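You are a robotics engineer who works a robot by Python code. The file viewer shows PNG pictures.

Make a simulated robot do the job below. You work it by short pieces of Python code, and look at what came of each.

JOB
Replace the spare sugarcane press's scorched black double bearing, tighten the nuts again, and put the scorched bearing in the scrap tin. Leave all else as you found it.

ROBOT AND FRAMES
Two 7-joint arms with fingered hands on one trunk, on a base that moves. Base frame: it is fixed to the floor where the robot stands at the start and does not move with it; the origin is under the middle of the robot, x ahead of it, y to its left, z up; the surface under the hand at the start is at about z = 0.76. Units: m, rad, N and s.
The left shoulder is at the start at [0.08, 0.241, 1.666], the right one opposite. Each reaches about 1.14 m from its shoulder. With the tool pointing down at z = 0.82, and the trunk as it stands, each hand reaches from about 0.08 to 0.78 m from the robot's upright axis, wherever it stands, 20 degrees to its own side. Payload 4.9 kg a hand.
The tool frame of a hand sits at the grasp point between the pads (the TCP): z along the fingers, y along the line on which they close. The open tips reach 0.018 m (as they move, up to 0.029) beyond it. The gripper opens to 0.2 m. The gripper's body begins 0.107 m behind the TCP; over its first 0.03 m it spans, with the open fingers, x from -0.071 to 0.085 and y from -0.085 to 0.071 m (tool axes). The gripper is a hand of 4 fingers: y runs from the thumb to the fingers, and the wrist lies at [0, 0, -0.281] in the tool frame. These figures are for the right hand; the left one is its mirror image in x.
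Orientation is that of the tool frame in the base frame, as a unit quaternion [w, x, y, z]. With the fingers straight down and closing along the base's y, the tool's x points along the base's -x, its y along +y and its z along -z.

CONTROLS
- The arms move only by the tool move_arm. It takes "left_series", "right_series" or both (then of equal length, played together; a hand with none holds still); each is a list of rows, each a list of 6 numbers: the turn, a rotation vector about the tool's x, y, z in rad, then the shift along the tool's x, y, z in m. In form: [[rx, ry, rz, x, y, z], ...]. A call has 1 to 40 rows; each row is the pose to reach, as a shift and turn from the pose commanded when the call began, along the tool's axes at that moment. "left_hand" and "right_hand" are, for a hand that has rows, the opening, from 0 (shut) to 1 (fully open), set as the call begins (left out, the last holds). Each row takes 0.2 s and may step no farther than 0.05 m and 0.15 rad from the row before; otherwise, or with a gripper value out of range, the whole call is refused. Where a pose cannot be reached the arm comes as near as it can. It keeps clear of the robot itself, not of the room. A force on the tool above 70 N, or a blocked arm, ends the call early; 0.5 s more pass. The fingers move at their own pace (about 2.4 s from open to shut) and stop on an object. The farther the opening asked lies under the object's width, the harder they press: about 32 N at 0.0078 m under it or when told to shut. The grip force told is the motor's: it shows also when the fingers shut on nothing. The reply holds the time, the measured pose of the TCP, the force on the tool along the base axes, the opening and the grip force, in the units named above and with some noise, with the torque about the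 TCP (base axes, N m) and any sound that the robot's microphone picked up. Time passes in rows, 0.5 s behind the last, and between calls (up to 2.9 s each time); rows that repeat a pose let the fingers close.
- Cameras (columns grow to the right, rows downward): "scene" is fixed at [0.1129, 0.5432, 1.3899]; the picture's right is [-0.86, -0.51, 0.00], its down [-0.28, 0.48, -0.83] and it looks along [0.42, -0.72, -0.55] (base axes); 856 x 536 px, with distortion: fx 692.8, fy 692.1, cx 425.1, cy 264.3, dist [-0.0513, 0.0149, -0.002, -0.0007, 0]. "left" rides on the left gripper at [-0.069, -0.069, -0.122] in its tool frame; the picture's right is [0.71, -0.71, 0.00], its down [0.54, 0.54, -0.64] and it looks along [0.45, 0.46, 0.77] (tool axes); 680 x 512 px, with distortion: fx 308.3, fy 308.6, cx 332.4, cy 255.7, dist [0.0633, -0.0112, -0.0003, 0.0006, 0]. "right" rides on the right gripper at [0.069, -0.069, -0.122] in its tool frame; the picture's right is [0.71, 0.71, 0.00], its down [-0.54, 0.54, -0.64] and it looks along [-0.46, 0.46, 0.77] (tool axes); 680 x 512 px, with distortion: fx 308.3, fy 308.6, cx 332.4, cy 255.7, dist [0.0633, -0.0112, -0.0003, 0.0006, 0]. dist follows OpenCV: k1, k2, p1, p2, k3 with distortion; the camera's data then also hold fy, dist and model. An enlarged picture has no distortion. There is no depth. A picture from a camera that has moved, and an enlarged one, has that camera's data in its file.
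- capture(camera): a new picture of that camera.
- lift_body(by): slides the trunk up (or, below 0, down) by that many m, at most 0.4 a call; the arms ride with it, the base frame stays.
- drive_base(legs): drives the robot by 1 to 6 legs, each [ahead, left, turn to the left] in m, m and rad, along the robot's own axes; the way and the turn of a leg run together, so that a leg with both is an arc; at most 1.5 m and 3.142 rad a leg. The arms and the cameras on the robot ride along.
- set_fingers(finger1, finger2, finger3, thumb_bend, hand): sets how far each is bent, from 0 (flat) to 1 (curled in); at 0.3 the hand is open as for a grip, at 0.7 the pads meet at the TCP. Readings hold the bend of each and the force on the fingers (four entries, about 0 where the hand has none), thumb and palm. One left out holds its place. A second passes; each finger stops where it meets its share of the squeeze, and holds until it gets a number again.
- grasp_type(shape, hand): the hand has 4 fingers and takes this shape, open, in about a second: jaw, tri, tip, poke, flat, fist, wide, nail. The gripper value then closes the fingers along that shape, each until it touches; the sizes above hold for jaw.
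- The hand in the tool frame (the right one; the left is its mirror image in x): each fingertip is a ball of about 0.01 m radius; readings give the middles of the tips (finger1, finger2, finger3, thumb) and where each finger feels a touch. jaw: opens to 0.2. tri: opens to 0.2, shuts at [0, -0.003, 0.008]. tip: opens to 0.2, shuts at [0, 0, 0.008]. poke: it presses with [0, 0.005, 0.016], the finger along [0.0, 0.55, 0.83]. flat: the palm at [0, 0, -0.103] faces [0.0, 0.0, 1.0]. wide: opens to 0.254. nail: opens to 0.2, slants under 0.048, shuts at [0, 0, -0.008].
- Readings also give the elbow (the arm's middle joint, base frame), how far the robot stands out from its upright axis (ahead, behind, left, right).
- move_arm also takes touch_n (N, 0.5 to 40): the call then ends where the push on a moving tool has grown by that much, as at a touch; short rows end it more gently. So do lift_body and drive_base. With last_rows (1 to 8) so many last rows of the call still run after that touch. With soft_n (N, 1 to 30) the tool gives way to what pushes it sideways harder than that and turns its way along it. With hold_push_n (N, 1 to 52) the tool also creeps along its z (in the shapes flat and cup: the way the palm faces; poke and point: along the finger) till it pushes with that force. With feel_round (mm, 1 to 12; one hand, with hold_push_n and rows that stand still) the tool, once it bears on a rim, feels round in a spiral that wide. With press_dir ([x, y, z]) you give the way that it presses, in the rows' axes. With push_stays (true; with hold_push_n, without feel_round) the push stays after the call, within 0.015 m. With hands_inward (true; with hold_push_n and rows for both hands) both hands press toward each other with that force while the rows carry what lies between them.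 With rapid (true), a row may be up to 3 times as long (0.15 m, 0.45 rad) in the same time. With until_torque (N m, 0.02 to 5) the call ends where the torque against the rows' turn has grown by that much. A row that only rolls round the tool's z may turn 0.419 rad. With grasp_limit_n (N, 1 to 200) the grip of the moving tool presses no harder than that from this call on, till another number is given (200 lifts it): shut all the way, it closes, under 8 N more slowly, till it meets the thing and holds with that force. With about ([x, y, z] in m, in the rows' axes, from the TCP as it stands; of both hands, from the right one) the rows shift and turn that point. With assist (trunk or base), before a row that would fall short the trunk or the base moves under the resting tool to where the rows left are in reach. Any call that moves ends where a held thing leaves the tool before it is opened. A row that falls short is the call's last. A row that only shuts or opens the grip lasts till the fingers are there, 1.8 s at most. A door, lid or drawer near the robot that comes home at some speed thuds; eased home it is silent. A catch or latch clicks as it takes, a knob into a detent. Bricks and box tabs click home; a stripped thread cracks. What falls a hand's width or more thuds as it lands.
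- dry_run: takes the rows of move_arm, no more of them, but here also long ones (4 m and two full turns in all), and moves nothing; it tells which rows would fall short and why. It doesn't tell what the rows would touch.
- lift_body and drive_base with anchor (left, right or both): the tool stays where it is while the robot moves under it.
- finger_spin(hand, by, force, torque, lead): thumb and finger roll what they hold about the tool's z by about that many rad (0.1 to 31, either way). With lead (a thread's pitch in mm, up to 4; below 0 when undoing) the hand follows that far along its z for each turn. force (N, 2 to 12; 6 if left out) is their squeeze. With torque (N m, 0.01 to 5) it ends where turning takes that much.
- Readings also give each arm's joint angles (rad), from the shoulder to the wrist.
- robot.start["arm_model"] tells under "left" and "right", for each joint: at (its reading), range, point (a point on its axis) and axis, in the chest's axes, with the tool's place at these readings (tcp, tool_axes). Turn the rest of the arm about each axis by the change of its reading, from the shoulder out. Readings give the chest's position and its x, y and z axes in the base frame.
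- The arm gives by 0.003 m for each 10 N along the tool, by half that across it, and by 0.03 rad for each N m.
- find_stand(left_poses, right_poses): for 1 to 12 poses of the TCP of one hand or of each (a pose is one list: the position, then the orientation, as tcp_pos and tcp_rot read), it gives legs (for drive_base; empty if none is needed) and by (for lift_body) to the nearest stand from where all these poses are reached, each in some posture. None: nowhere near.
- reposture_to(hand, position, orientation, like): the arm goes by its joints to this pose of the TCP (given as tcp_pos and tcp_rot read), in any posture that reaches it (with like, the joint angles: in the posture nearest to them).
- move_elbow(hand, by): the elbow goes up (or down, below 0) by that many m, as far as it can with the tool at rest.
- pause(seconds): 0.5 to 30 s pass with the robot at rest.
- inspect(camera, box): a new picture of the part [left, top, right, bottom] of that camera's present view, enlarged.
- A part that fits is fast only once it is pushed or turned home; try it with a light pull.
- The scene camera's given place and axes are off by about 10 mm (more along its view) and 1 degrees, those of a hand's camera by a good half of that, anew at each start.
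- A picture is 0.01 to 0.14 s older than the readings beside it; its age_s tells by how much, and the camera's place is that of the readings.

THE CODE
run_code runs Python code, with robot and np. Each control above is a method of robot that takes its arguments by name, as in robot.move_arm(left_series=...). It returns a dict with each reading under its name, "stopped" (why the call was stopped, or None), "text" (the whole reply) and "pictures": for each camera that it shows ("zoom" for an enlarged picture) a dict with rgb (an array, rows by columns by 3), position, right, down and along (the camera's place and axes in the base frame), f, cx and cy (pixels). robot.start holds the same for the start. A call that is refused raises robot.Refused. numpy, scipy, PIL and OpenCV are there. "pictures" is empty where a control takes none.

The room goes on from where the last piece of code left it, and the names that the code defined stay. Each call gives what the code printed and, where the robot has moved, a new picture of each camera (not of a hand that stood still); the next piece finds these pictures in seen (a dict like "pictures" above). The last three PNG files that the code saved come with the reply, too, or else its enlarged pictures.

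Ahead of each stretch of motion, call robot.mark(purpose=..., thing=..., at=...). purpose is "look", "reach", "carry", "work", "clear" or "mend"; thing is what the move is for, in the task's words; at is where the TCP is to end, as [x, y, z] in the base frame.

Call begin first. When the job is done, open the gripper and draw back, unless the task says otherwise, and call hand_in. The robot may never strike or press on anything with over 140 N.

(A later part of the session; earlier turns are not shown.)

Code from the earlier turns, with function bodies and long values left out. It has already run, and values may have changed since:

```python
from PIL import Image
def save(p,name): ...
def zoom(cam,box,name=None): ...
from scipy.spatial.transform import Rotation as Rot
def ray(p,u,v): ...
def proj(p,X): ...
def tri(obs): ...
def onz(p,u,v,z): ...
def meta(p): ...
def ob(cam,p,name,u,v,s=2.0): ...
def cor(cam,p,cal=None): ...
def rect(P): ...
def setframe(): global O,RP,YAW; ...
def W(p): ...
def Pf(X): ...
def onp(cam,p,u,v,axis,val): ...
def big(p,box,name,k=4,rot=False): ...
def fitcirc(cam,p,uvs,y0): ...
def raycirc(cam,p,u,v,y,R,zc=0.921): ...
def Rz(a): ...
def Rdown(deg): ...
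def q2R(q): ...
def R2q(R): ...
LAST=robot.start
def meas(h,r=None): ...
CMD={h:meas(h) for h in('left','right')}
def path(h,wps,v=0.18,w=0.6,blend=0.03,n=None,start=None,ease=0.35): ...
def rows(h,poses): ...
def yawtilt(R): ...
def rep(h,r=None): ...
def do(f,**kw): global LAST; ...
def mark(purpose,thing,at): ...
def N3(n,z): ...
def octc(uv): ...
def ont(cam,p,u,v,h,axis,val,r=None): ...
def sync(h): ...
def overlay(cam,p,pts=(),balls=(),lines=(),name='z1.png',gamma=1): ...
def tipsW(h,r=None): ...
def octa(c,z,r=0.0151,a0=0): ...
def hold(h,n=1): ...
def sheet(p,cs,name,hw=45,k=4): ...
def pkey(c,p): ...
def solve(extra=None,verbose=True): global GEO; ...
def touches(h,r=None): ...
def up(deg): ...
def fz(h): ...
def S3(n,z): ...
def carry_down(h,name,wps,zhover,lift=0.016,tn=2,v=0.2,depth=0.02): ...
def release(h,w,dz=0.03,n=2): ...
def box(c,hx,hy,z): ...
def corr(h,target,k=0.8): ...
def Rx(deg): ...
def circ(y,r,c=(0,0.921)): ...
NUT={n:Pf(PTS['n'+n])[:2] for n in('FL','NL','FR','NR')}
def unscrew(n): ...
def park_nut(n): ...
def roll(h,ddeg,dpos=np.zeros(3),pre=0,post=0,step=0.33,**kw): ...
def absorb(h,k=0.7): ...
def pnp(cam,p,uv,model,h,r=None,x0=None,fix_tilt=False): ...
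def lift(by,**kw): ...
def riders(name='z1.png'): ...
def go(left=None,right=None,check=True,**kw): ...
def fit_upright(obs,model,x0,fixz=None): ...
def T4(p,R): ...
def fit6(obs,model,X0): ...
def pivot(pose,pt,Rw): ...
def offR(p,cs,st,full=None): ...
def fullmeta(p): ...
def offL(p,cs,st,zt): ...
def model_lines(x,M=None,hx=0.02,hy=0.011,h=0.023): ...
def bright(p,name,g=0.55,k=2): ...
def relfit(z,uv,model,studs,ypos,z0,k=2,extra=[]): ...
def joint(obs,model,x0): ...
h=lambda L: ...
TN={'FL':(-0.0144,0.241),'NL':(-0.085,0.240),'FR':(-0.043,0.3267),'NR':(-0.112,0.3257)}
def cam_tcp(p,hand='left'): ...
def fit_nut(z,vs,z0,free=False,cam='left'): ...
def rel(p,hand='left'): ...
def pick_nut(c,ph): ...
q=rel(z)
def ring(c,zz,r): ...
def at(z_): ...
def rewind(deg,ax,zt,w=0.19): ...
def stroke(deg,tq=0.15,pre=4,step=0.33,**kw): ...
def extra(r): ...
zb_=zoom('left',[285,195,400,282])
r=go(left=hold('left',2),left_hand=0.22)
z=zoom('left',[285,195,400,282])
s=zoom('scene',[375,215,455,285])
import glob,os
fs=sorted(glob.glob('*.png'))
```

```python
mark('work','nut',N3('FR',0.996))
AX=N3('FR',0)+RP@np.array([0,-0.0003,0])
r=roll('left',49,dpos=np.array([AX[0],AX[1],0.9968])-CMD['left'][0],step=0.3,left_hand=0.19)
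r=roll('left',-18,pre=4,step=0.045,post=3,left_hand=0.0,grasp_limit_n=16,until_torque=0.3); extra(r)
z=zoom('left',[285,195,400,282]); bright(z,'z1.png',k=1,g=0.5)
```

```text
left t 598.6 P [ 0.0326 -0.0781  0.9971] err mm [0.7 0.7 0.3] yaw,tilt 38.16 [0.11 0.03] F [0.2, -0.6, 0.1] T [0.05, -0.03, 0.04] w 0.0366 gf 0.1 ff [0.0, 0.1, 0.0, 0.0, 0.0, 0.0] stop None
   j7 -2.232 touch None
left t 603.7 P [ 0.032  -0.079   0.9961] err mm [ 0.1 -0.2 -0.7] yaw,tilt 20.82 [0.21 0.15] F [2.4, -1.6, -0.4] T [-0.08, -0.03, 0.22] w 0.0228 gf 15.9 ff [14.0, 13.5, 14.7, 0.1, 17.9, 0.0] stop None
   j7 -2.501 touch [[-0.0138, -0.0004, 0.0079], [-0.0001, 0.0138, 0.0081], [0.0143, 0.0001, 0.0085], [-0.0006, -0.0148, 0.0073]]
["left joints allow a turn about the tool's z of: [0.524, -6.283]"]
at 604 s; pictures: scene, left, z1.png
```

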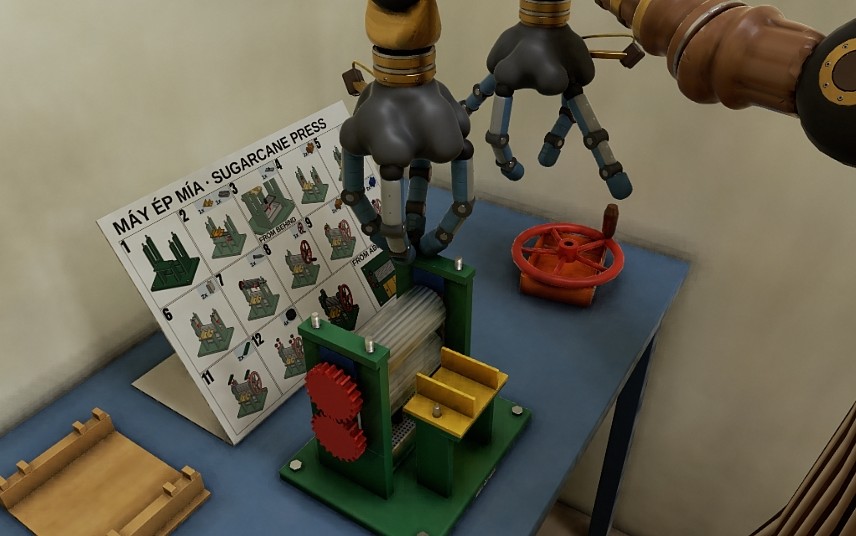

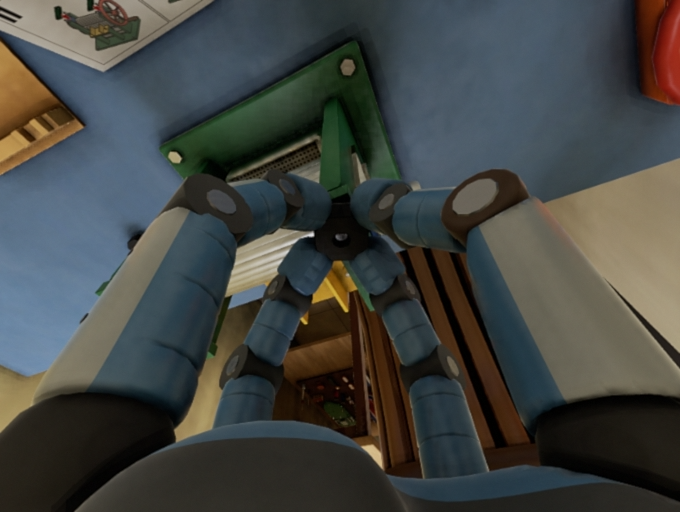

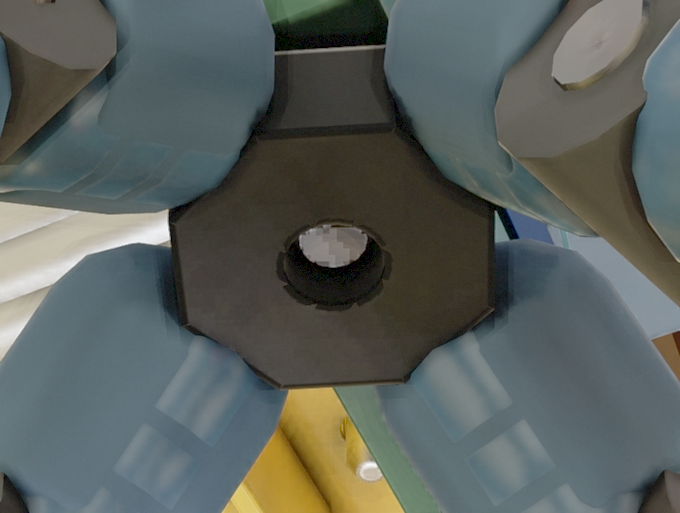

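```python
def travel(hd,wps,ddeg,v=0.22,blend=0.04,f0=0.08,f1=0.92,pre=0,**kw):
    """way points with a long turn about the vertical on the way"""
    global LAST
    p0,Rs=CMD[hd]; a=np.radians(ddeg)
    ps=path(hd,[(w,None) for w in wps],v=v,blend=blend)
    need=int(np.ceil(abs(a)/0.36*1.3/(f1-f0)))
    if need>len(ps): ps=path(hd,[(w,None) for w in wps],v=v,blend=blend,n=need)
    N=len(ps); t=np.clip((np.arange(1,N+1)/N-f0)/(f1-f0),0,1)
    e=0.2; u=np.where(t<e,t**2/(2*e),np.where(t>1-e,(1-e)-(1-t)**2/(2*e),t-e/2))/(1-e)
    rs=[[0.]*6]*pre+[[0.,0.,float(-a*k),*map(float,Rs.T@(p-p0))] for (p,_),k in zip(ps,u)]
    t_=robot.dry_run(**{hd+'_series':rs})['text']
    if 'every row is in reach' not in t_: raise RuntimeError(t_)
    r=robot.move_arm(**{hd+'_series':rs},**kw); LAST=r
    CMD[hd]=(ps[-1][0],Rs@Rz(-a)) if r['stopped'] is None else meas(hd,r)
    rep(hd); extra(r); print('rows',len(rs),'j7',r[hd+'_joint angles'][6],'elbow',r[hd+'_elbow'])
    return r
print(yawtilt(CMD['left'][1]))
y0=yawtilt(CMD['left'][1])[0]
mark('clear','nut',N3('FR',1.04))
r=go(left=hold('left',2),left_hand=0.22)
c=TN['NR']; mark('reach','nut',W([*c,0.780]))
r=travel('left',[N3('FR',1.05),W([-0.03,0.17,1.05]),W([*c,0.92]),W([*c,0.805])],360-y0)
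z=zoom('left',[275,165,395,275]); overlay('left',rel(z),lines=[octa(c,0.7765,a0=22.5)],name='z1.png',gamma=0.6)
```

```text
(19.93, array([-0.2 , -0.17]))
left t 605.1 P [ 0.0311 -0.0791  0.9974] err mm [-0.8 -0.2  0.6] yaw,tilt 20.35 [-0. -0.] F [0.6, -0.3, -0.2] T [0.0, 0.02, -0.04] w 0.0439 gf 0.0 ff [0.0, 0.1, 0.1, 0.0, 0.1, 0.0] stop None
["left joints allow a turn about the tool's z of: [0.524, -6.283]"]
Traceback (most recent call last):
  File "code158", line 23, in <module>
    r=travel('left',[N3('FR',1.05),W([-0.03,0.17,1.05]),W([*c,0.92]),W([*c,0.805])],360-y0)
  File "code158", line 14, in travel
    r=robot.move_arm(**{hd+'_series':rs},**kw); LAST=r
Refused: row 5 steps farther than a row can; nothing moved
at 605 s; pictures: scene, left
```

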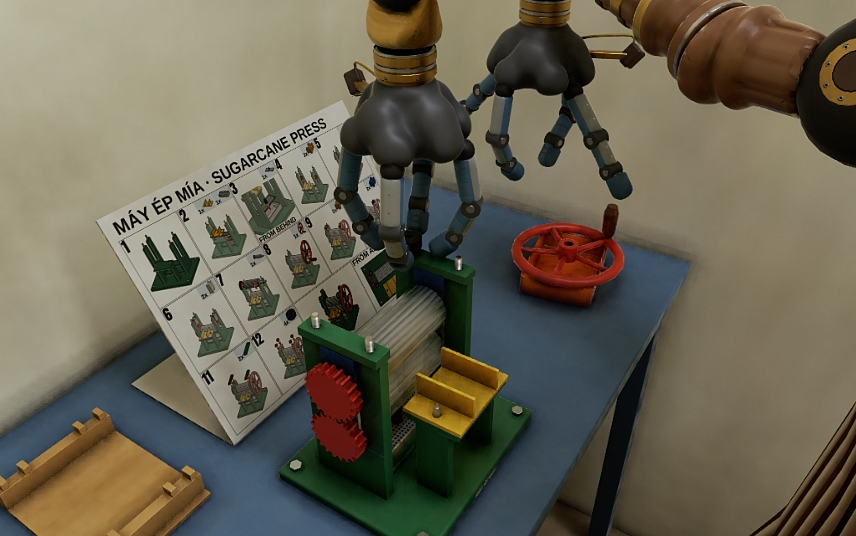

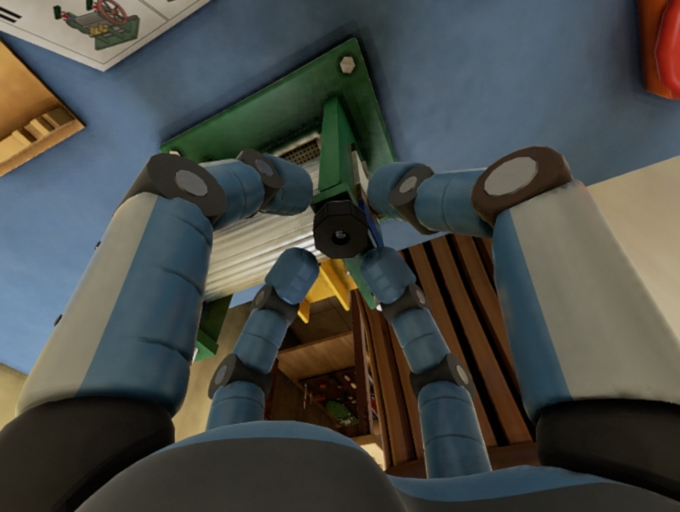

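```python
def travel(hd,rise_to,wps,ddeg,v=0.22,blend=0.04,dzs=(0.006,0.004,0.002,0.001,0.0004),**kw):
    """rise while rolling fast, then go on through the way points rolling slowly"""
    global LAST
    p0,Rs=CMD[hd]; a=np.radians(ddeg); sg=np.sign(a)
    for dz in dzs:
        ps=path(hd,[(rise_to,None)]+[(w,None) for w in wps],v=v,blend=blend)
        for it in range(3):
            N=len(ps); w=np.ones(N); w[-4:]=[0.8,0.5,0.2,0]; slow=0.143*w
            rest=abs(a)-slow.sum()
            if rest<=0: slow*=abs(a)/slow.sum(); n1=0; fast=np.zeros(0); break
            n1=int(np.ceil(rest/0.36+0.7)); wf=np.ones(n1); wf[0]=0.55; wf[-1]=0.75 if n1>1 else 1; fast=rest*wf/wf.sum()
            p1=p0+[0,0,min(dz*n1,0.7*(rise_to[2]-p0[2]))]
            ps=path(hd,[(rise_to,None)]+[(w_,None) for w_ in wps],v=v,blend=blend,start=(p1,Rs))
            if len(ps)==N: break
        if n1: 
            N=len(ps); w=np.ones(N); w[-4:]=[0.8,0.5,0.2,0]; slow=0.143*w; fast*= (abs(a)-slow.sum())/fast.sum()
        P=[p0+(p1-p0)*(k+1)/n1 for k in range(n1)]+[p for p,_ in ps]; A=np.cumsum(np.r_[fast,slow])*sg
        rs=[[0.,0.,float(-k),*map(float,Rs.T@(p-p0))] for p,k in zip(P,A)]
        t_=robot.dry_run(**{hd+'_series':rs})['text']
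        if 'every row is in reach' not in t_: raise RuntimeError(t_)
        try: r=robot.move_arm(**{hd+'_series':rs},**kw)
        except robot.Refused as e: print(dz,e); continue
        LAST=r; CMD[hd]=(P[-1],Rs@Rz(-a)) if r['stopped'] is None else meas(hd,r)
        rep(hd); extra(r); print('dz',dz,'rows',len(rs),'j7',r[hd+'_joint angles'][6],'elbow',r[hd+'_elbow'])
        return r
c=TN['NR']
r=travel('left',N3('FR',1.055),[W([-0.03,0.17,1.05]),W([*c,0.92]),W([*c,0.805])],360-y0)
z=zoom('left',[275,165,395,275]); overlay('left',rel(z),lines=[octa(c,0.7765,a0=22.5)],name='z1.png',gamma=0.6)
```

```text
0.006 row 1 steps farther than a row can; nothing moved
0.004 row 1 steps farther than a row can; nothing moved
0.002 row 4 steps farther than a row can; nothing moved
left t 611.6 P [-0.1134  0.3255  0.8061] err mm [-1.4 -0.1  1.1] yaw,tilt 0.11 [ 0.11 -0.23] F [0.3, -0.6, -0.3] T [0.0, -0.01, 0.0] w 0.0431 gf 0.1 ff [0.0, 0.0, 0.1, 0.0, 0.0, 0.0] stop None
["left joints allow a turn about the tool's z of: [5.236, -0.873]"]
dz 0.001 rows 30 j7 2.217 elbow [0.0665, 0.6012, 1.3444]
at 612 s; pictures: scene, left, z1.png
```

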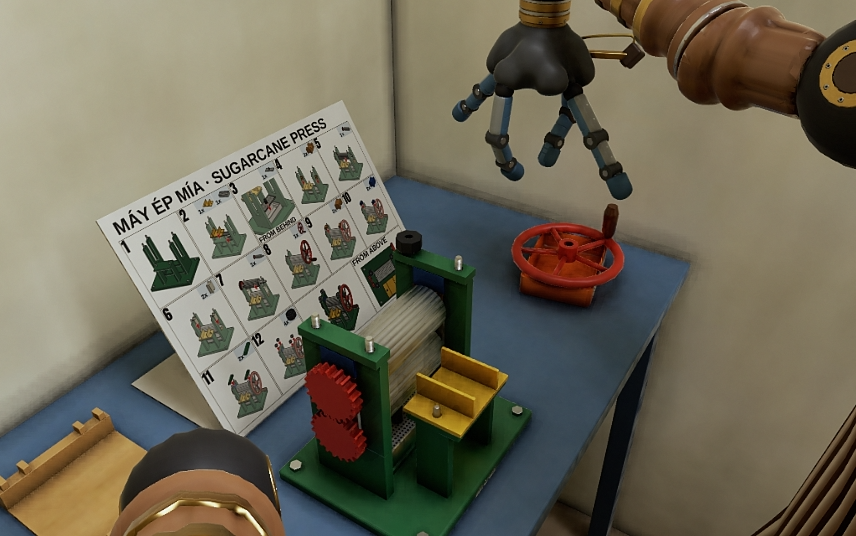

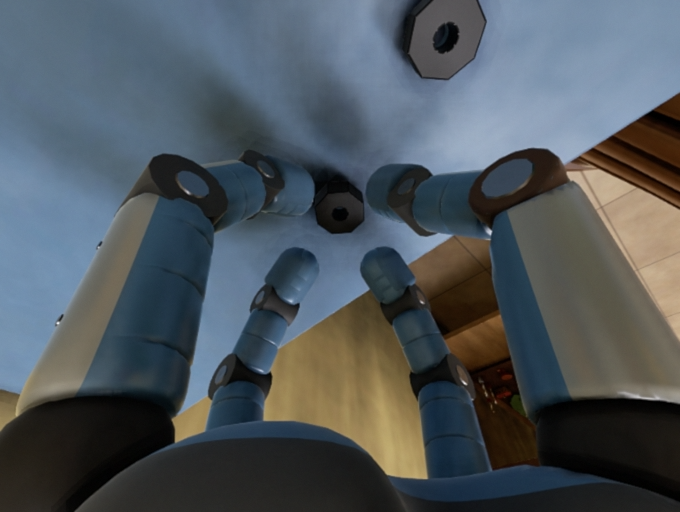

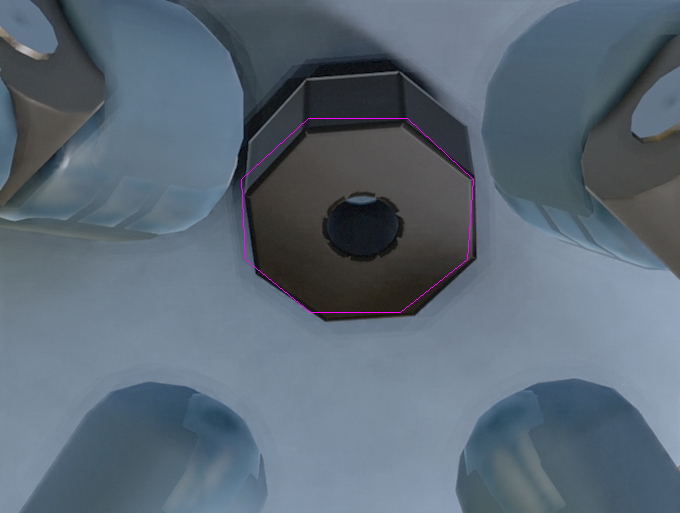

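```python
c,ph=fit_nut(rel(z),[(306,131),(405,123),(474,180),(476,260),(416,317),(326,322),(256,274),(246,195)],0.7765)
R15=Rdown(15)
def fetch(name,c,ph,via):
    r=pick_nut(c,ph)
    if r['stopped'] or not(0.021<LAST['left_width']<0.026) : print('grip?'); return False
    mark('carry','nut',N3(name,1.0))
    p0=CMD['left'][0]; P=Pf(p0)
    a_=hold('left',1)+path('left',[(p0+[0,0,0.016],None)],v=0.04,ease=0.1)
    b_=path('left',[(W([P[0],P[1]-0.003,via[0]]),None),(W(via[1]),None),(N3(name,1.055),R15),(N3(name,1.016),R15)],v=0.22,blend=0.04,start=a_[-1])
    r=go(left=a_+b_)
    return not r['stopped']
def stud_view(name):
    global z,q
    z=zoom('left',[285,175,400,262]); q=rel(z); P=Pf(CMD['left'][0]); ya=yawtilt(CMD['left'][1])[0]
    overlay('left',q,lines=[ring(NUT[name],0.9757,0.004),octa(P,P[2]-0.002,a0=22.5+ya)],name='z1.png',gamma=0.55)
    Image.open('z1.png').resize((1360,1026),Image.LANCZOS).save('z1.png')
if fetch('NR',c,ph,(0.90,[-0.05,0.18,1.06])): stud_view('NR')
```

```text
nut [-0.1133  0.3259  0.7765] flats at 4.6 r 0.0151
left t 614.0 P [-0.1147  0.3258  0.7805] err mm [-1.4 -0.1  0.5] yaw,tilt 4.69 [0.34 0.12] F [0.3, -0.2, 0.8] T [-0.02, 0.01, 0.01] w 0.0431 gf 0.0 ff [0.0, 0.0, 0.1, 0.0, 0.0, 0.1] stop None
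["left joints allow a turn about the tool's z of: [5.411, -0.873]"]
left t 615.5 P [-0.1145  0.3263  0.7808] err mm [-1.1  0.4  0.8] yaw,tilt 4.69 [0.34 0.12] F [-1.7, -0.1, -0.2] T [0.04, 0.02, 0.01] w 0.0242 gf 11.7 ff [11.3, 10.3, 11.6, 0.0, 10.2, 0.0] stop None
["left joints allow a turn about the tool's z of: [5.411, -0.873]"]
left t 620.6 P [-0.0324 -0.0792  1.0173] err mm [-0.2 -0.5  1.3] yaw,tilt 15.03 [0.1  0.13] F [0.0, -0.1, -0.1] T [-0.01, 0.02, -0.02] w 0.0243 gf 11.2 ff [11.1, 10.1, 10.4, 0.0, 10.7, 0.1] stop None
["left joints allow a turn about the tool's z of: [6.283, -0.349]"]
at 621 s; pictures: scene, left, z1.png
```

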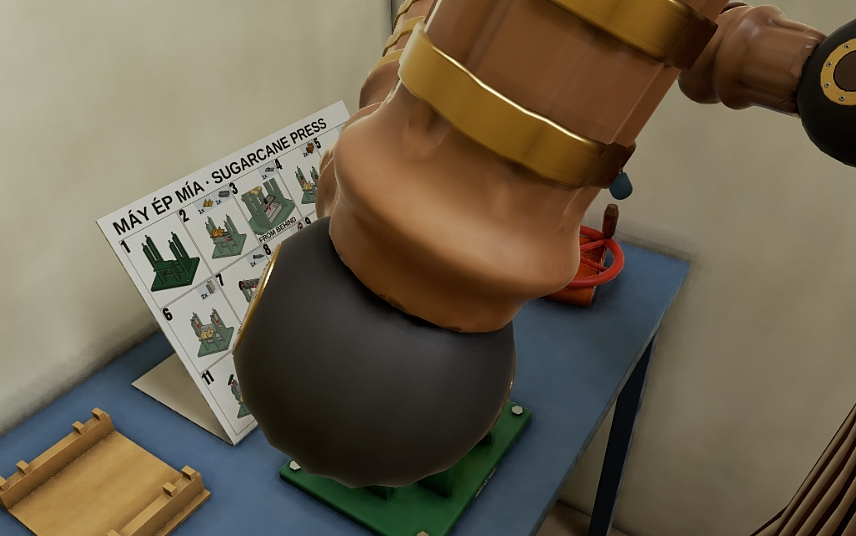

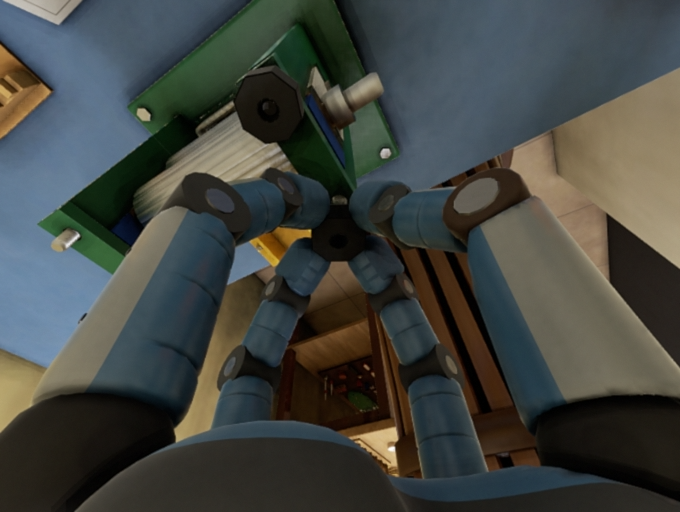

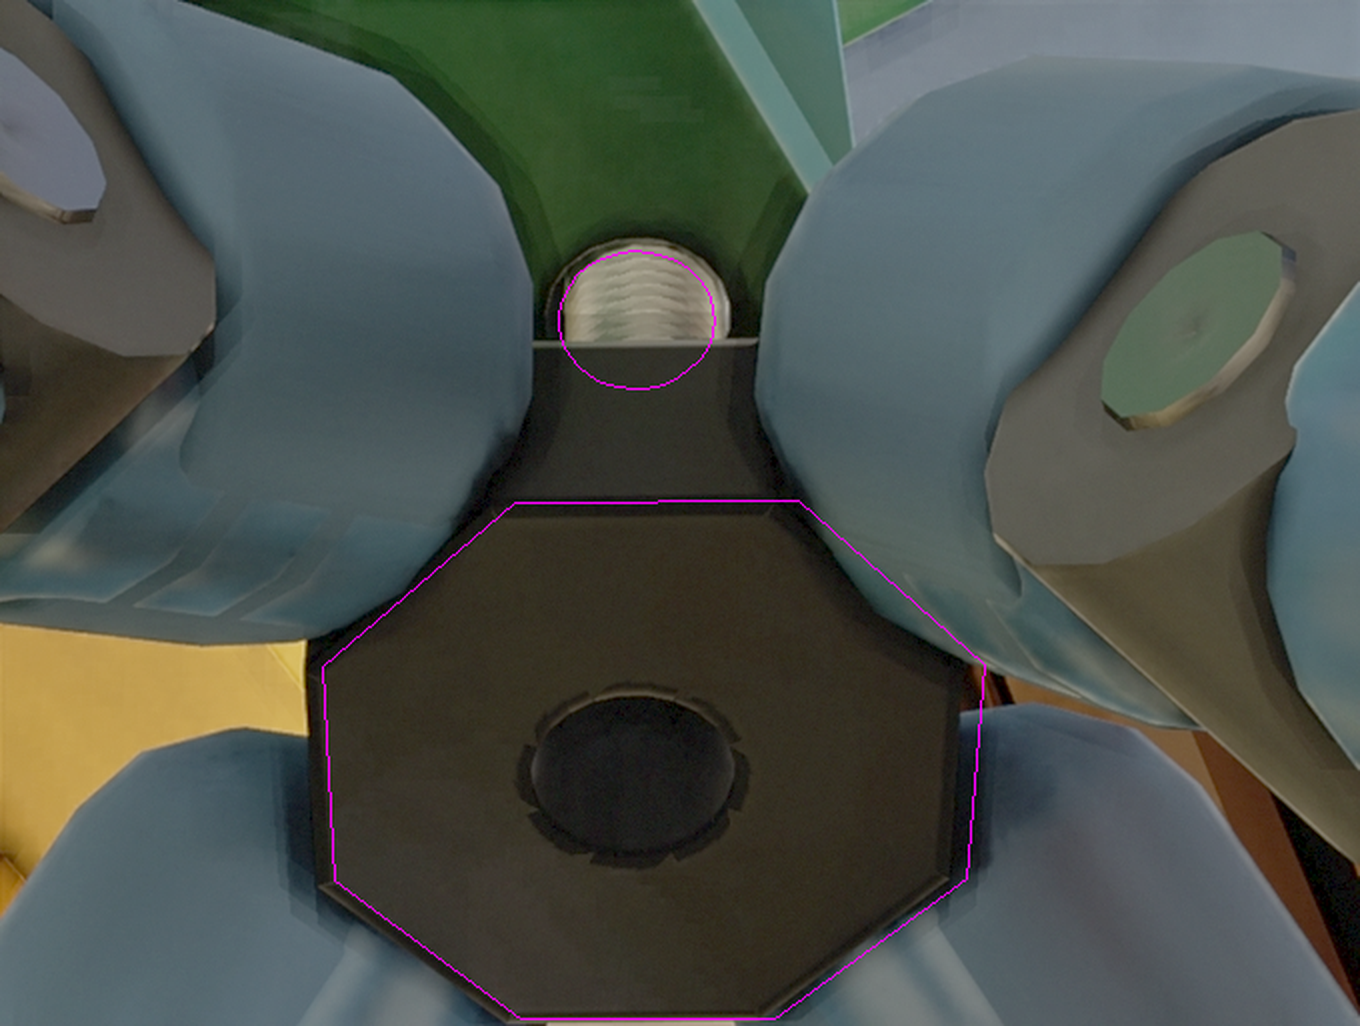

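```python
def start_nut(name,dr,dd=0.0):
    """dr: shift to the picture's right, dd: shift away from the camera"""
    global AX
    rt=np.array(q['right']); rt[2]=0; rt/=np.linalg.norm(rt); fw=np.array(q['along']); fw[2]=0; fw/=np.linalg.norm(fw)
    AX=CMD['left'][0]+dr*rt+dd*fw
    r=go(left=path('left',[(at(1.0135),R15),(at(0.997),R15)],n=10,blend=0.002),touch_n=3)
    zt=meas('left')[0][2]
    if zt>1.004: print('not over the stud'); return False
    mark('work','nut',N3(name,0.996))
    r=roll('left',-315,hold_push_n=3,until_torque=0.2); extra(r)
    return not r['stopped']
ok=start_nut('NR',0.0009)
z=zoom('left',[285,195,400,282]); bright(z,'z1.png',k=1,g=0.5); print(LAST['left_elbow'])
```

```text
left t 623.0 P [-0.0328 -0.0807  1.0009] err mm [0. 0. 0.] yaw,tilt 15.03 [0.1  0.13] F [-0.9, 0.3, 1.9] T [0.03, 0.03, 0.02] w 0.0241 gf 12.0 ff [11.6, 10.4, 10.9, 0.1, 11.3, 0.0] stop stopped in row 10 (left hand): the force on the tool changed by as much as was asked; the commanded pose now lies on the row's line, as far along as the tool got
["left joints allow a turn about the tool's z of: [6.283, -0.349]", "stopped in row 10 (left hand): the force on the tool changed by as much as was asked; the commanded pose now lies on the row's line, as far along as the tool got"]
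left t 628.0 P [-0.0312 -0.0804  0.9979] err mm [0. 0. 0.] yaw,tilt 60.27 [0.15 0.21] F [1.4, -1.2, 1.2] T [-0.01, 0.0, 0.04] w 0.0247 gf 11.8 ff [11.9, 10.4, 11.2, 0.1, 11.9, 0.1] stop None
   j7 -1.461 touch [[-0.0143, -0.001, 0.0077], [-0.0014, 0.013, 0.0072], [0.0128, -0.0002, 0.0075], [0.0005, -0.0142, 0.0074]]
["left joints allow a turn about the tool's z of: [1.571, -5.76]"]
[0.5291, 0.2363, 1.5964]
at 628 s; pictures: scene, left, z1.png
```

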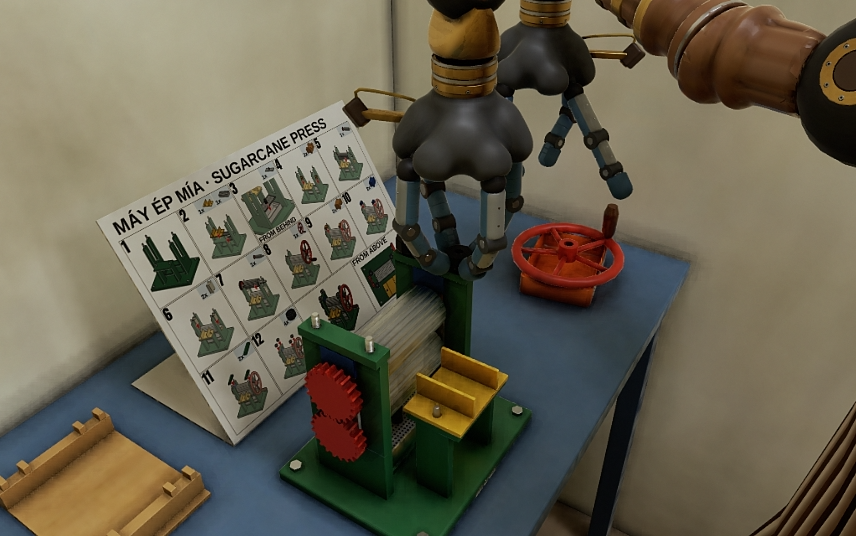

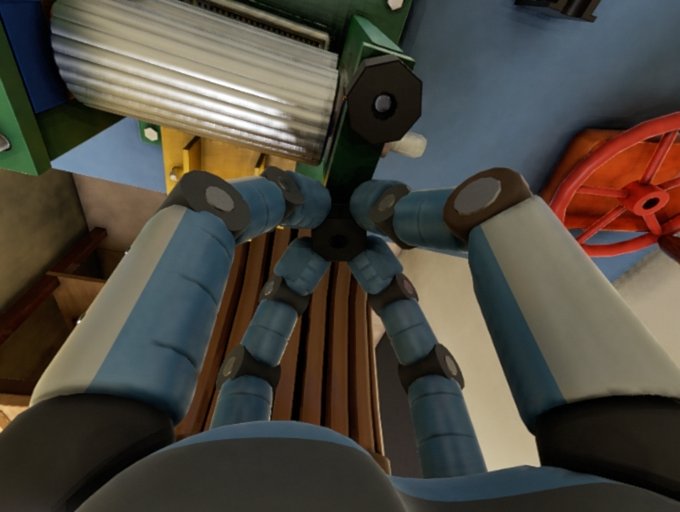

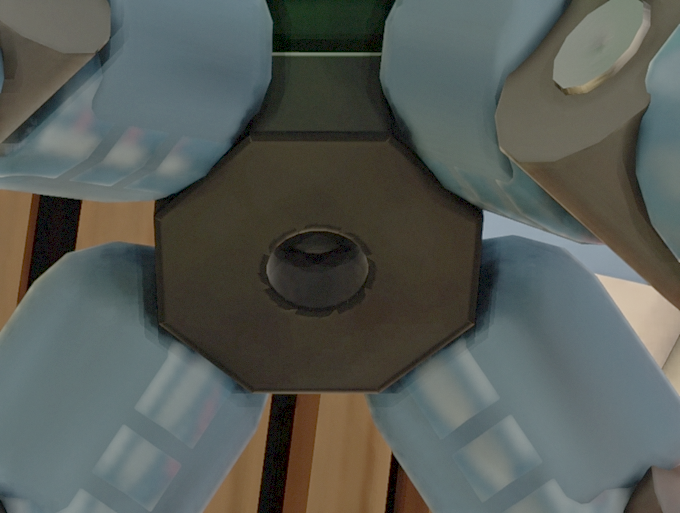

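```python
def run_down(name,off=(0,-0.0005)):
    ax=N3(name,0)+RP@np.array([*off,0])
    for zt in (0.9990,0.9980):
        r=rewind(315,ax,zt)
        if r['stopped']: extra(r); return False
        r=stroke(-315,tq=0.15)
        if r['stopped']: extra(r); return False
    return True
ok=run_down('NR')
z=zoom('left',[285,195,400,282]); bright(z,'z1.png',k=1,g=0.5); print(LAST['left_elbow'])
```

```text
left t 633.0 P [-0.0333 -0.0791  0.9989] err mm [-1.1  0.1 -0.1] yaw,tilt 15.38 [0.09 0.24] F [0.0, -0.3, -0.3] T [-0.02, -0.05, 0.0] w 0.0376 gf 0.1 ff [0.1, 0.1, 0.0, 0.0, 0.0, 0.0] stop None
   j7 2.763 touch None
left t 638.3 P [-0.0325 -0.08    0.9973] err mm [-0.4 -0.8 -0.4] yaw,tilt 59.76 [0.29 0.42] F [2.2, -3.8, -0.5] T [-0.02, -0.08, 0.03] w 0.0228 gf 11.9 ff [11.6, 10.2, 10.2, 0.0, 14.0, 0.0] stop None
   j7 -1.616 touch [[-0.0165, -0.0005, 0.0083], [0.0008, 0.0128, 0.0075], [0.0122, 0.0001, 0.0081], [0.0005, -0.0154, 0.0078]]
left t 643.9 P [-0.0337 -0.0792  0.9967] err mm [-1.5 -0.  -1.3] yaw,tilt 15.03 [0.2  0.25] F [0.3, -0.3, 1.0] T [0.01, 0.01, 0.0] w 0.0387 gf 0.0 ff [0.0, 0.0, 0.0, 0.0, 0.0, 0.0] stop None
   j7 2.683 touch None
left t 649.6 P [-0.0323 -0.0792  0.9948] err mm [0. 0. 0.] yaw,tilt 60.12 [0.29 0.42] F [0.1, -1.1, 0.7] T [0.0, 0.12, 0.17] w 0.0245 gf 12.6 ff [11.1, 14.7, 9.2, 0.1, 12.5, 0.0] stop stopped in row 22 (left hand): the torque grew by the amount asked; the commanded pose is now the measured one
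   j7 -1.653 touch [[-0.0149, -0.0003, 0.008], [-0.0008, 0.0152, 0.0153], [0.0135, -0.0002, 0.0076], [0.0008, -0.0155, 0.0085]]
["left joints allow a turn about the tool's z of: [1.571, -5.934]", 'stopped in row 22 (left hand): the torque grew by the amount asked; the commanded pose is now the measured one']
[0.5153, 0.3203, 1.5266]
at 650 s; pictures: scene, z1.png
```

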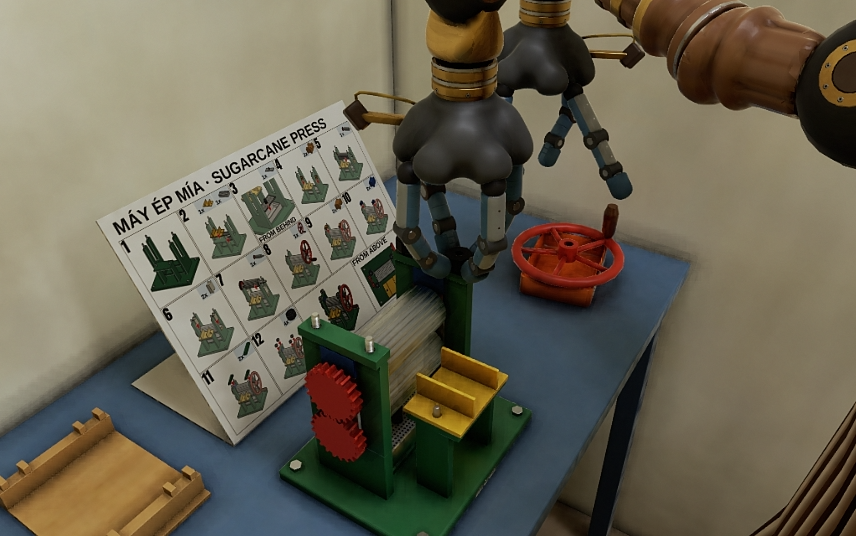

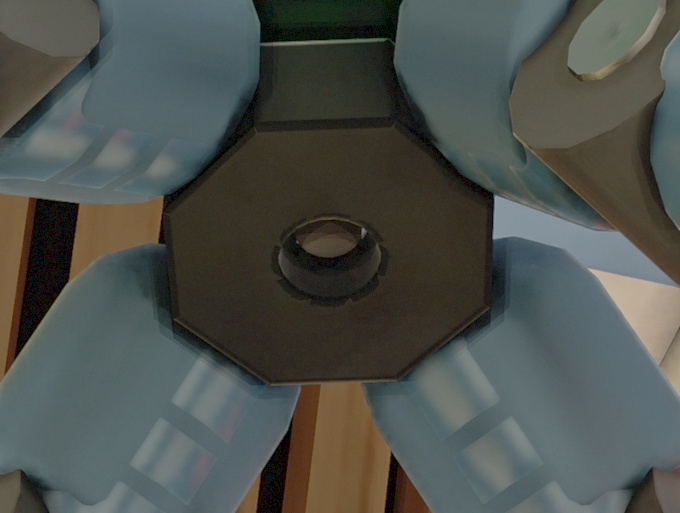

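```python
ax=N3('NR',0)+RP@np.array([0.0003,-0.0005,0])
# the stop made the measured pose the commanded one: take the small tilt out again on the way back
y0=yawtilt(CMD['left'][1])[0]; print(y0)
def rewind_to(yaw_total,ax,zt,w=0.19):
    """unwind by yaw_total degrees and end upright on the axis"""
    global LAST
    p0,Rs=CMD['left']; ya=yawtilt(Rs)[0]; Rup=Rdown(ya); tilt=Rot.from_matrix(Rs.T@Rup).as_rotvec(); tilt[2]=0
    d=Rs.T@(np.array([ax[0],ax[1],zt])-p0)
    r=robot.move_arm(left_series=[[*map(float,tilt*k),*map(float,d*k)] for k in(0,0.5,1)],left_hand=w); LAST=r
    CMD['left']=(np.array([ax[0],ax[1],zt]),Rs@Rot.from_rotvec(tilt).as_matrix())
    return roll('left',yaw_total,step=0.38)
r=rewind_to(315,ax,0.9992)
r=roll('left',-200,dpos=up(-180),pre=4,step=0.14,left_hand=0.0,grasp_limit_n=12,until_torque=0.13); extra(r)
z=zoom('left',[285,195,400,282]); bright(z,'z1.png',k=1,g=0.5)
```

```text
60.12
left t 655.4 P [-0.0328 -0.0792  0.9996] err mm [-0.9 -0.   0.4] yaw,tilt 15.26 [-0.3  -0.38] F [-0.4, 0.4, 0.7] T [-0.01, -0.01, 0.02] w 0.0376 gf 0.0 ff [0.1, 0.0, 0.0, 0.0, 0.0, 0.1] stop None
   j7 2.679 touch None
left t 662.4 P [-0.0314 -0.08    0.9997] err mm [0. 0. 0.] yaw,tilt 179.31 [-0.46 -0.22] F [2.5, 0.2, -0.3] T [0.03, -0.02, 0.17] w 0.0219 gf 12.4 ff [11.0, 12.8, 12.8, 0.0, 13.6, 0.1] stop stopped in row 30 (left hand): the torque grew by the amount asked; the commanded pose is now the measured one
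   j7 0.051 touch [[-0.0139, 0.0002, 0.0082], [0.0002, 0.0135, 0.0083], [0.0135, 0.0001, 0.0076], [0.0013, -0.0151, 0.0077]]
["left joints allow a turn about the tool's z of: [3.665, -3.84]", 'stopped in row 30 (left hand): the torque grew by the amount asked; the commanded pose is now the measured one']
at 662 s; pictures: scene, left, z1.png
```

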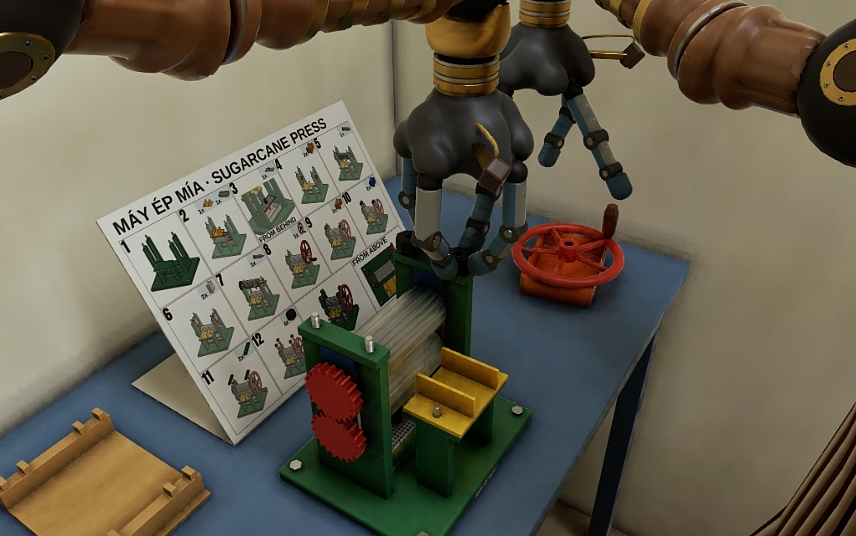

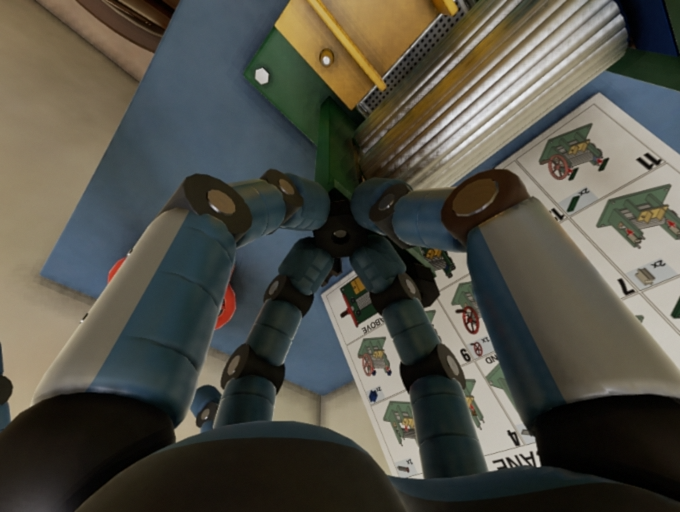

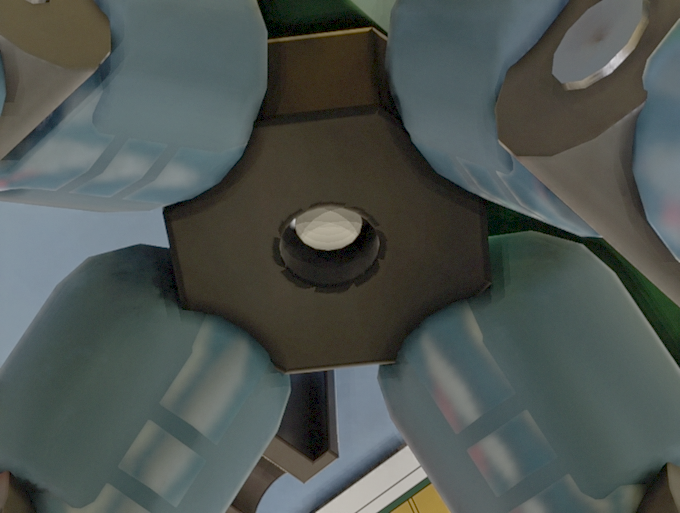

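```python
r=roll('left',-12,step=0.045,post=3,until_torque=0.14); extra(r)
z2=zoom('left',[285,195,400,282])
Image.fromarray(np.hstack([(255*(p['rgb']/255.)**0.5).astype(np.uint8) for p in(z,z2)])).save('z1.png')
```

```text
left t 664.7 P [-0.0311 -0.0801  0.9997] err mm [0. 0. 0.] yaw,tilt 168.62 [-0.71 -0.14] F [1.1, -1.0, -0.4] T [-0.05, 0.03, 0.36] w 0.022 gf 12.0 ff [11.8, 12.9, 11.5, 0.0, 13.2, 0.1] stop stopped in row 7 (left hand): the torque grew by the amount asked; the commanded pose is now the measured one
   j7 -0.096 touch [[-0.0149, -0.0002, 0.0075], [0.0007, 0.0134, 0.0094], [0.0144, -0.0003, 0.0077], [0.0007, -0.0155, 0.008]]
["left joints allow a turn about the tool's z of: [3.491, -4.014]", 'stopped in row 7 (left hand): the torque grew by the amount asked; the commanded pose is now the measured one']
at 665 s; pictures: scene, left, z1.png
```

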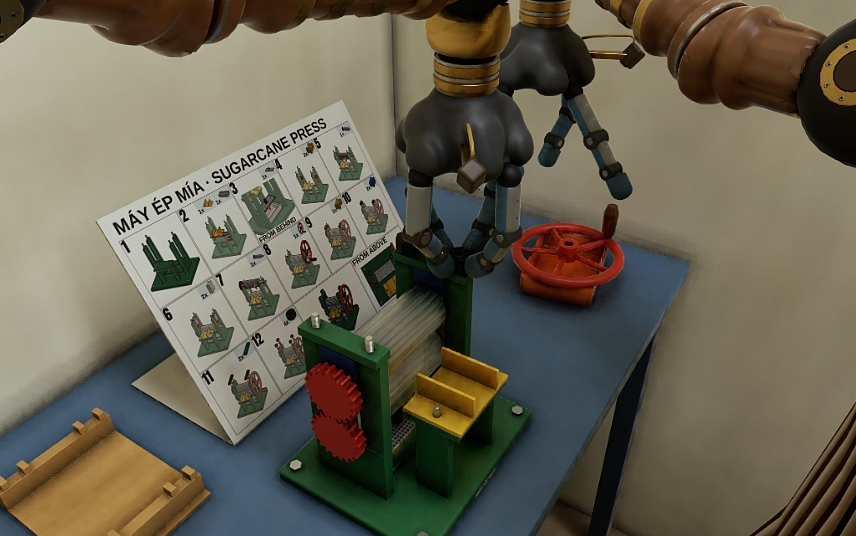

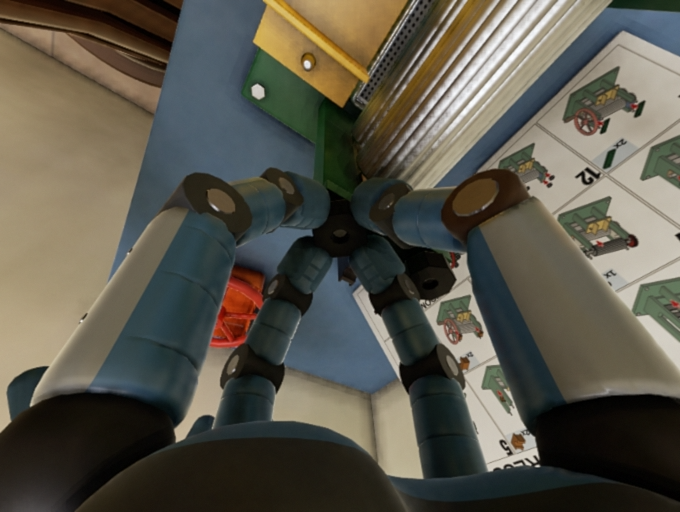

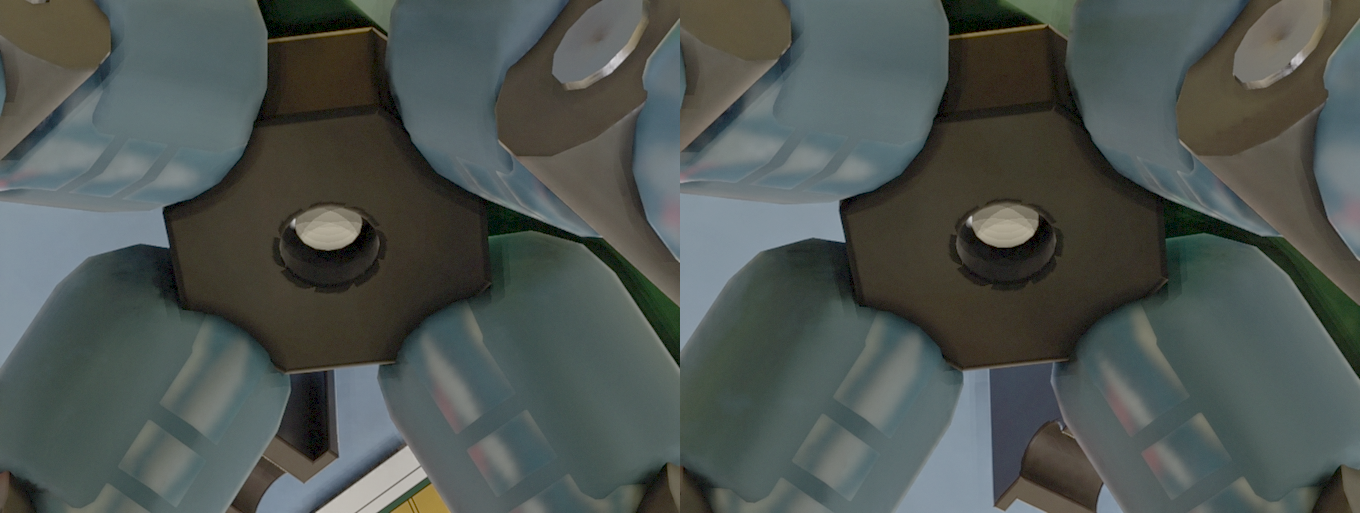

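```python
mark('clear','nut',N3('NR',1.05))
r=go(left=hold('left',2),left_hand=0.22)
z3=zoom('left',[285,195,400,282])
Image.fromarray(np.hstack([(255*(p['rgb']/255.)**0.5).astype(np.uint8) for p in(z2,z3)])).save('z1.png')
s=zoom('scene',[385,215,495,300]); bright(s,'z2.png',k=1,g=0.5)
```

```text
left t 666.0 P [-0.0312 -0.0799  1.0001] err mm [-0.1  0.2  0.4] yaw,tilt 168.04 [-0.71 -0.14] F [-0.1, -0.6, -0.4] T [0.02, -0.02, -0.02] w 0.0437 gf 0.0 ff [0.0, 0.0, 0.1, 0.1, 0.1, 0.0] stop None
["left joints allow a turn about the tool's z of: [3.491, -4.014]"]
at 666 s; pictures: scene, left, z1.png, z2.png
```

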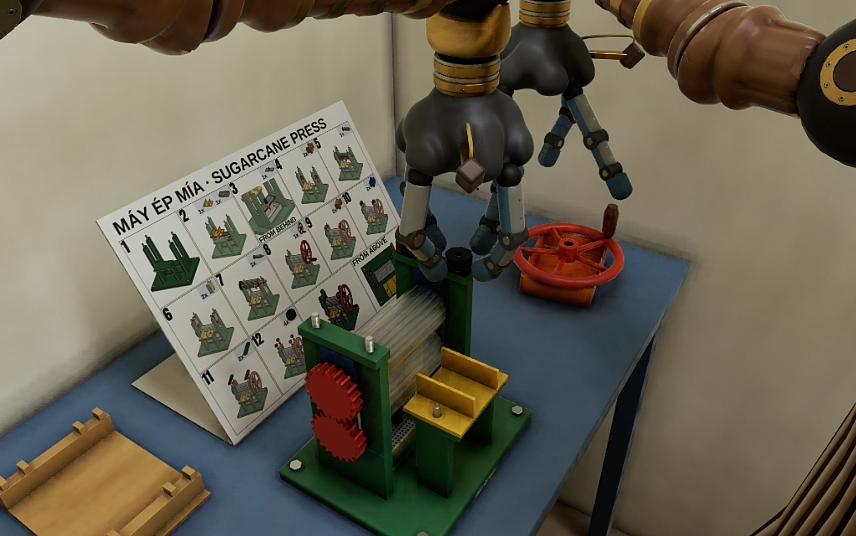

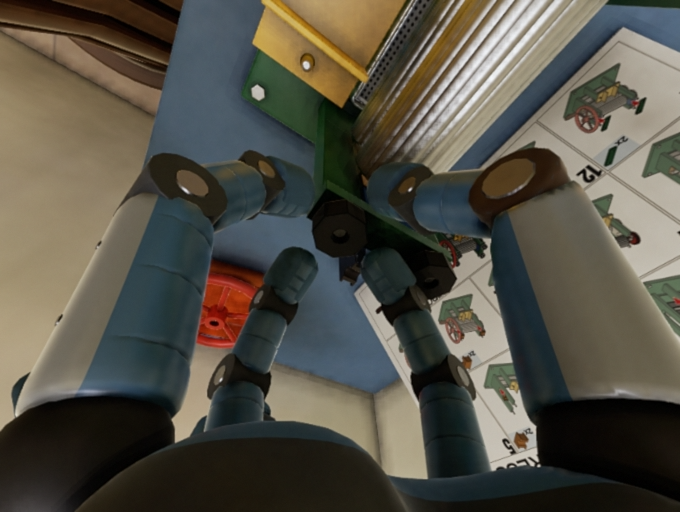

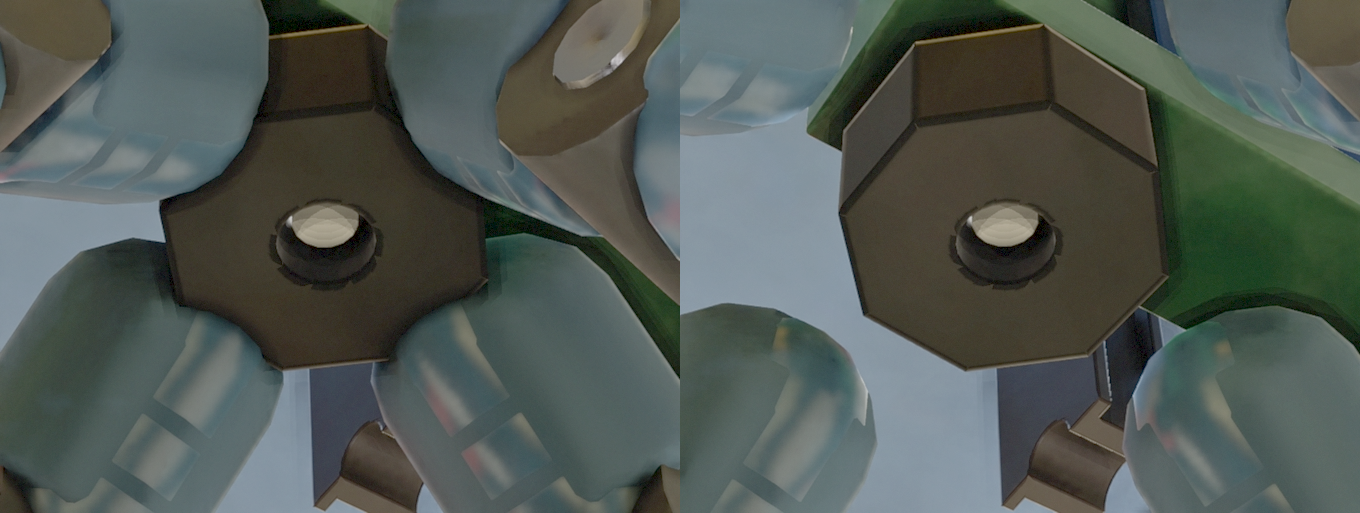

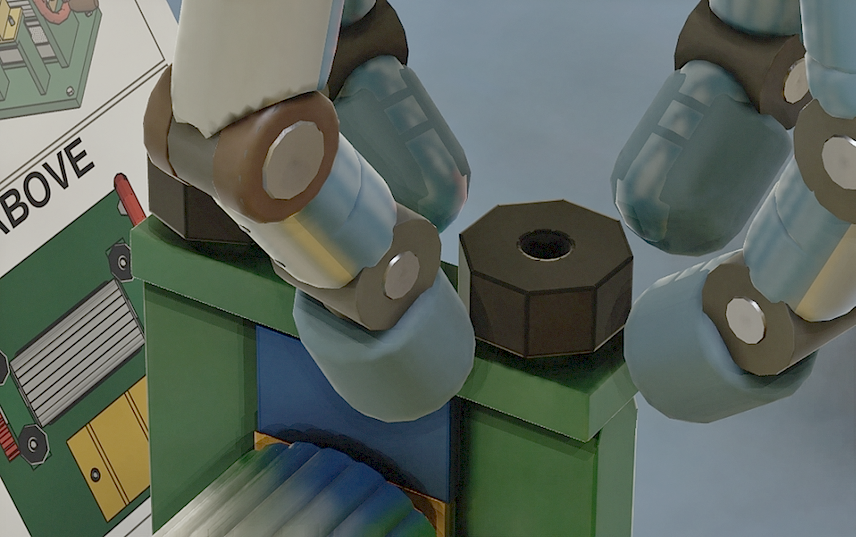

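```python
mark('reach','nut',N3('FR',0.9985))
Rn=Rdown(204)
off=RP@np.array([0.0002,-0.0003,0])
r=go(left=path('left',[(N3('NR',1.028),None),(N3('FR',1.028)+off,Rn),(N3('FR',0.9985)+off,Rn)],v=0.1,blend=0.012))
z=zoom('left',[285,195,400,282]); bright(z,'z1.png',k=1,g=0.5)
if not r['stopped']:
    mark('work','nut',N3('FR',0.9985))
    r=roll('left',-30,pre=4,step=0.045,post=2,left_hand=0.0,grasp_limit_n=12,until_torque=0.3); extra(r)
    z2=zoom('left',[285,195,400,282])
    Image.fromarray(np.hstack([(255*(p['rgb']/255.)**0.5).astype(np.uint8) for p in(z,z2)])).save('z1.png')
```

```text
left t 668.5 P [ 0.0321 -0.0786  0.9976] err mm [ 0.   0.2 -0.9] yaw,tilt -156.86 [-0.43 -0.19] F [-0.1, 0.9, -0.5] T [0.0, -0.01, -0.01] w 0.0438 gf 0.1 ff [0.0, 0.0, 0.0, 0.1, 0.0, 0.0] stop None
["left joints allow a turn about the tool's z of: [3.84, -3.84]"]
left t 673.9 P [ 0.0322 -0.0781  0.9974] err mm [0. 0. 0.] yaw,tilt -176.22 [-0.23 -0.23] F [-2.0, 1.1, 0.2] T [-0.04, -0.02, 0.31] w 0.0213 gf 12.0 ff [9.7, 13.2, 11.2, 0.0, 14.3, 0.0] stop stopped in row 14 (left hand): the torque grew by the amount asked; the commanded pose is now the measured one
   j7 -0.009 touch [[-0.0129, -0.0007, 0.0073], [0.0008, 0.0145, 0.0081], [0.0151, 0.0014, 0.0087], [0.0007, -0.0133, 0.0072]]
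["left joints allow a turn about the tool's z of: [3.491, -3.84]", 'stopped in row 14 (left hand): the torque grew by the amount asked; the commanded pose is now the measured one']
at 674 s; pictures: scene, left, z1.png
```

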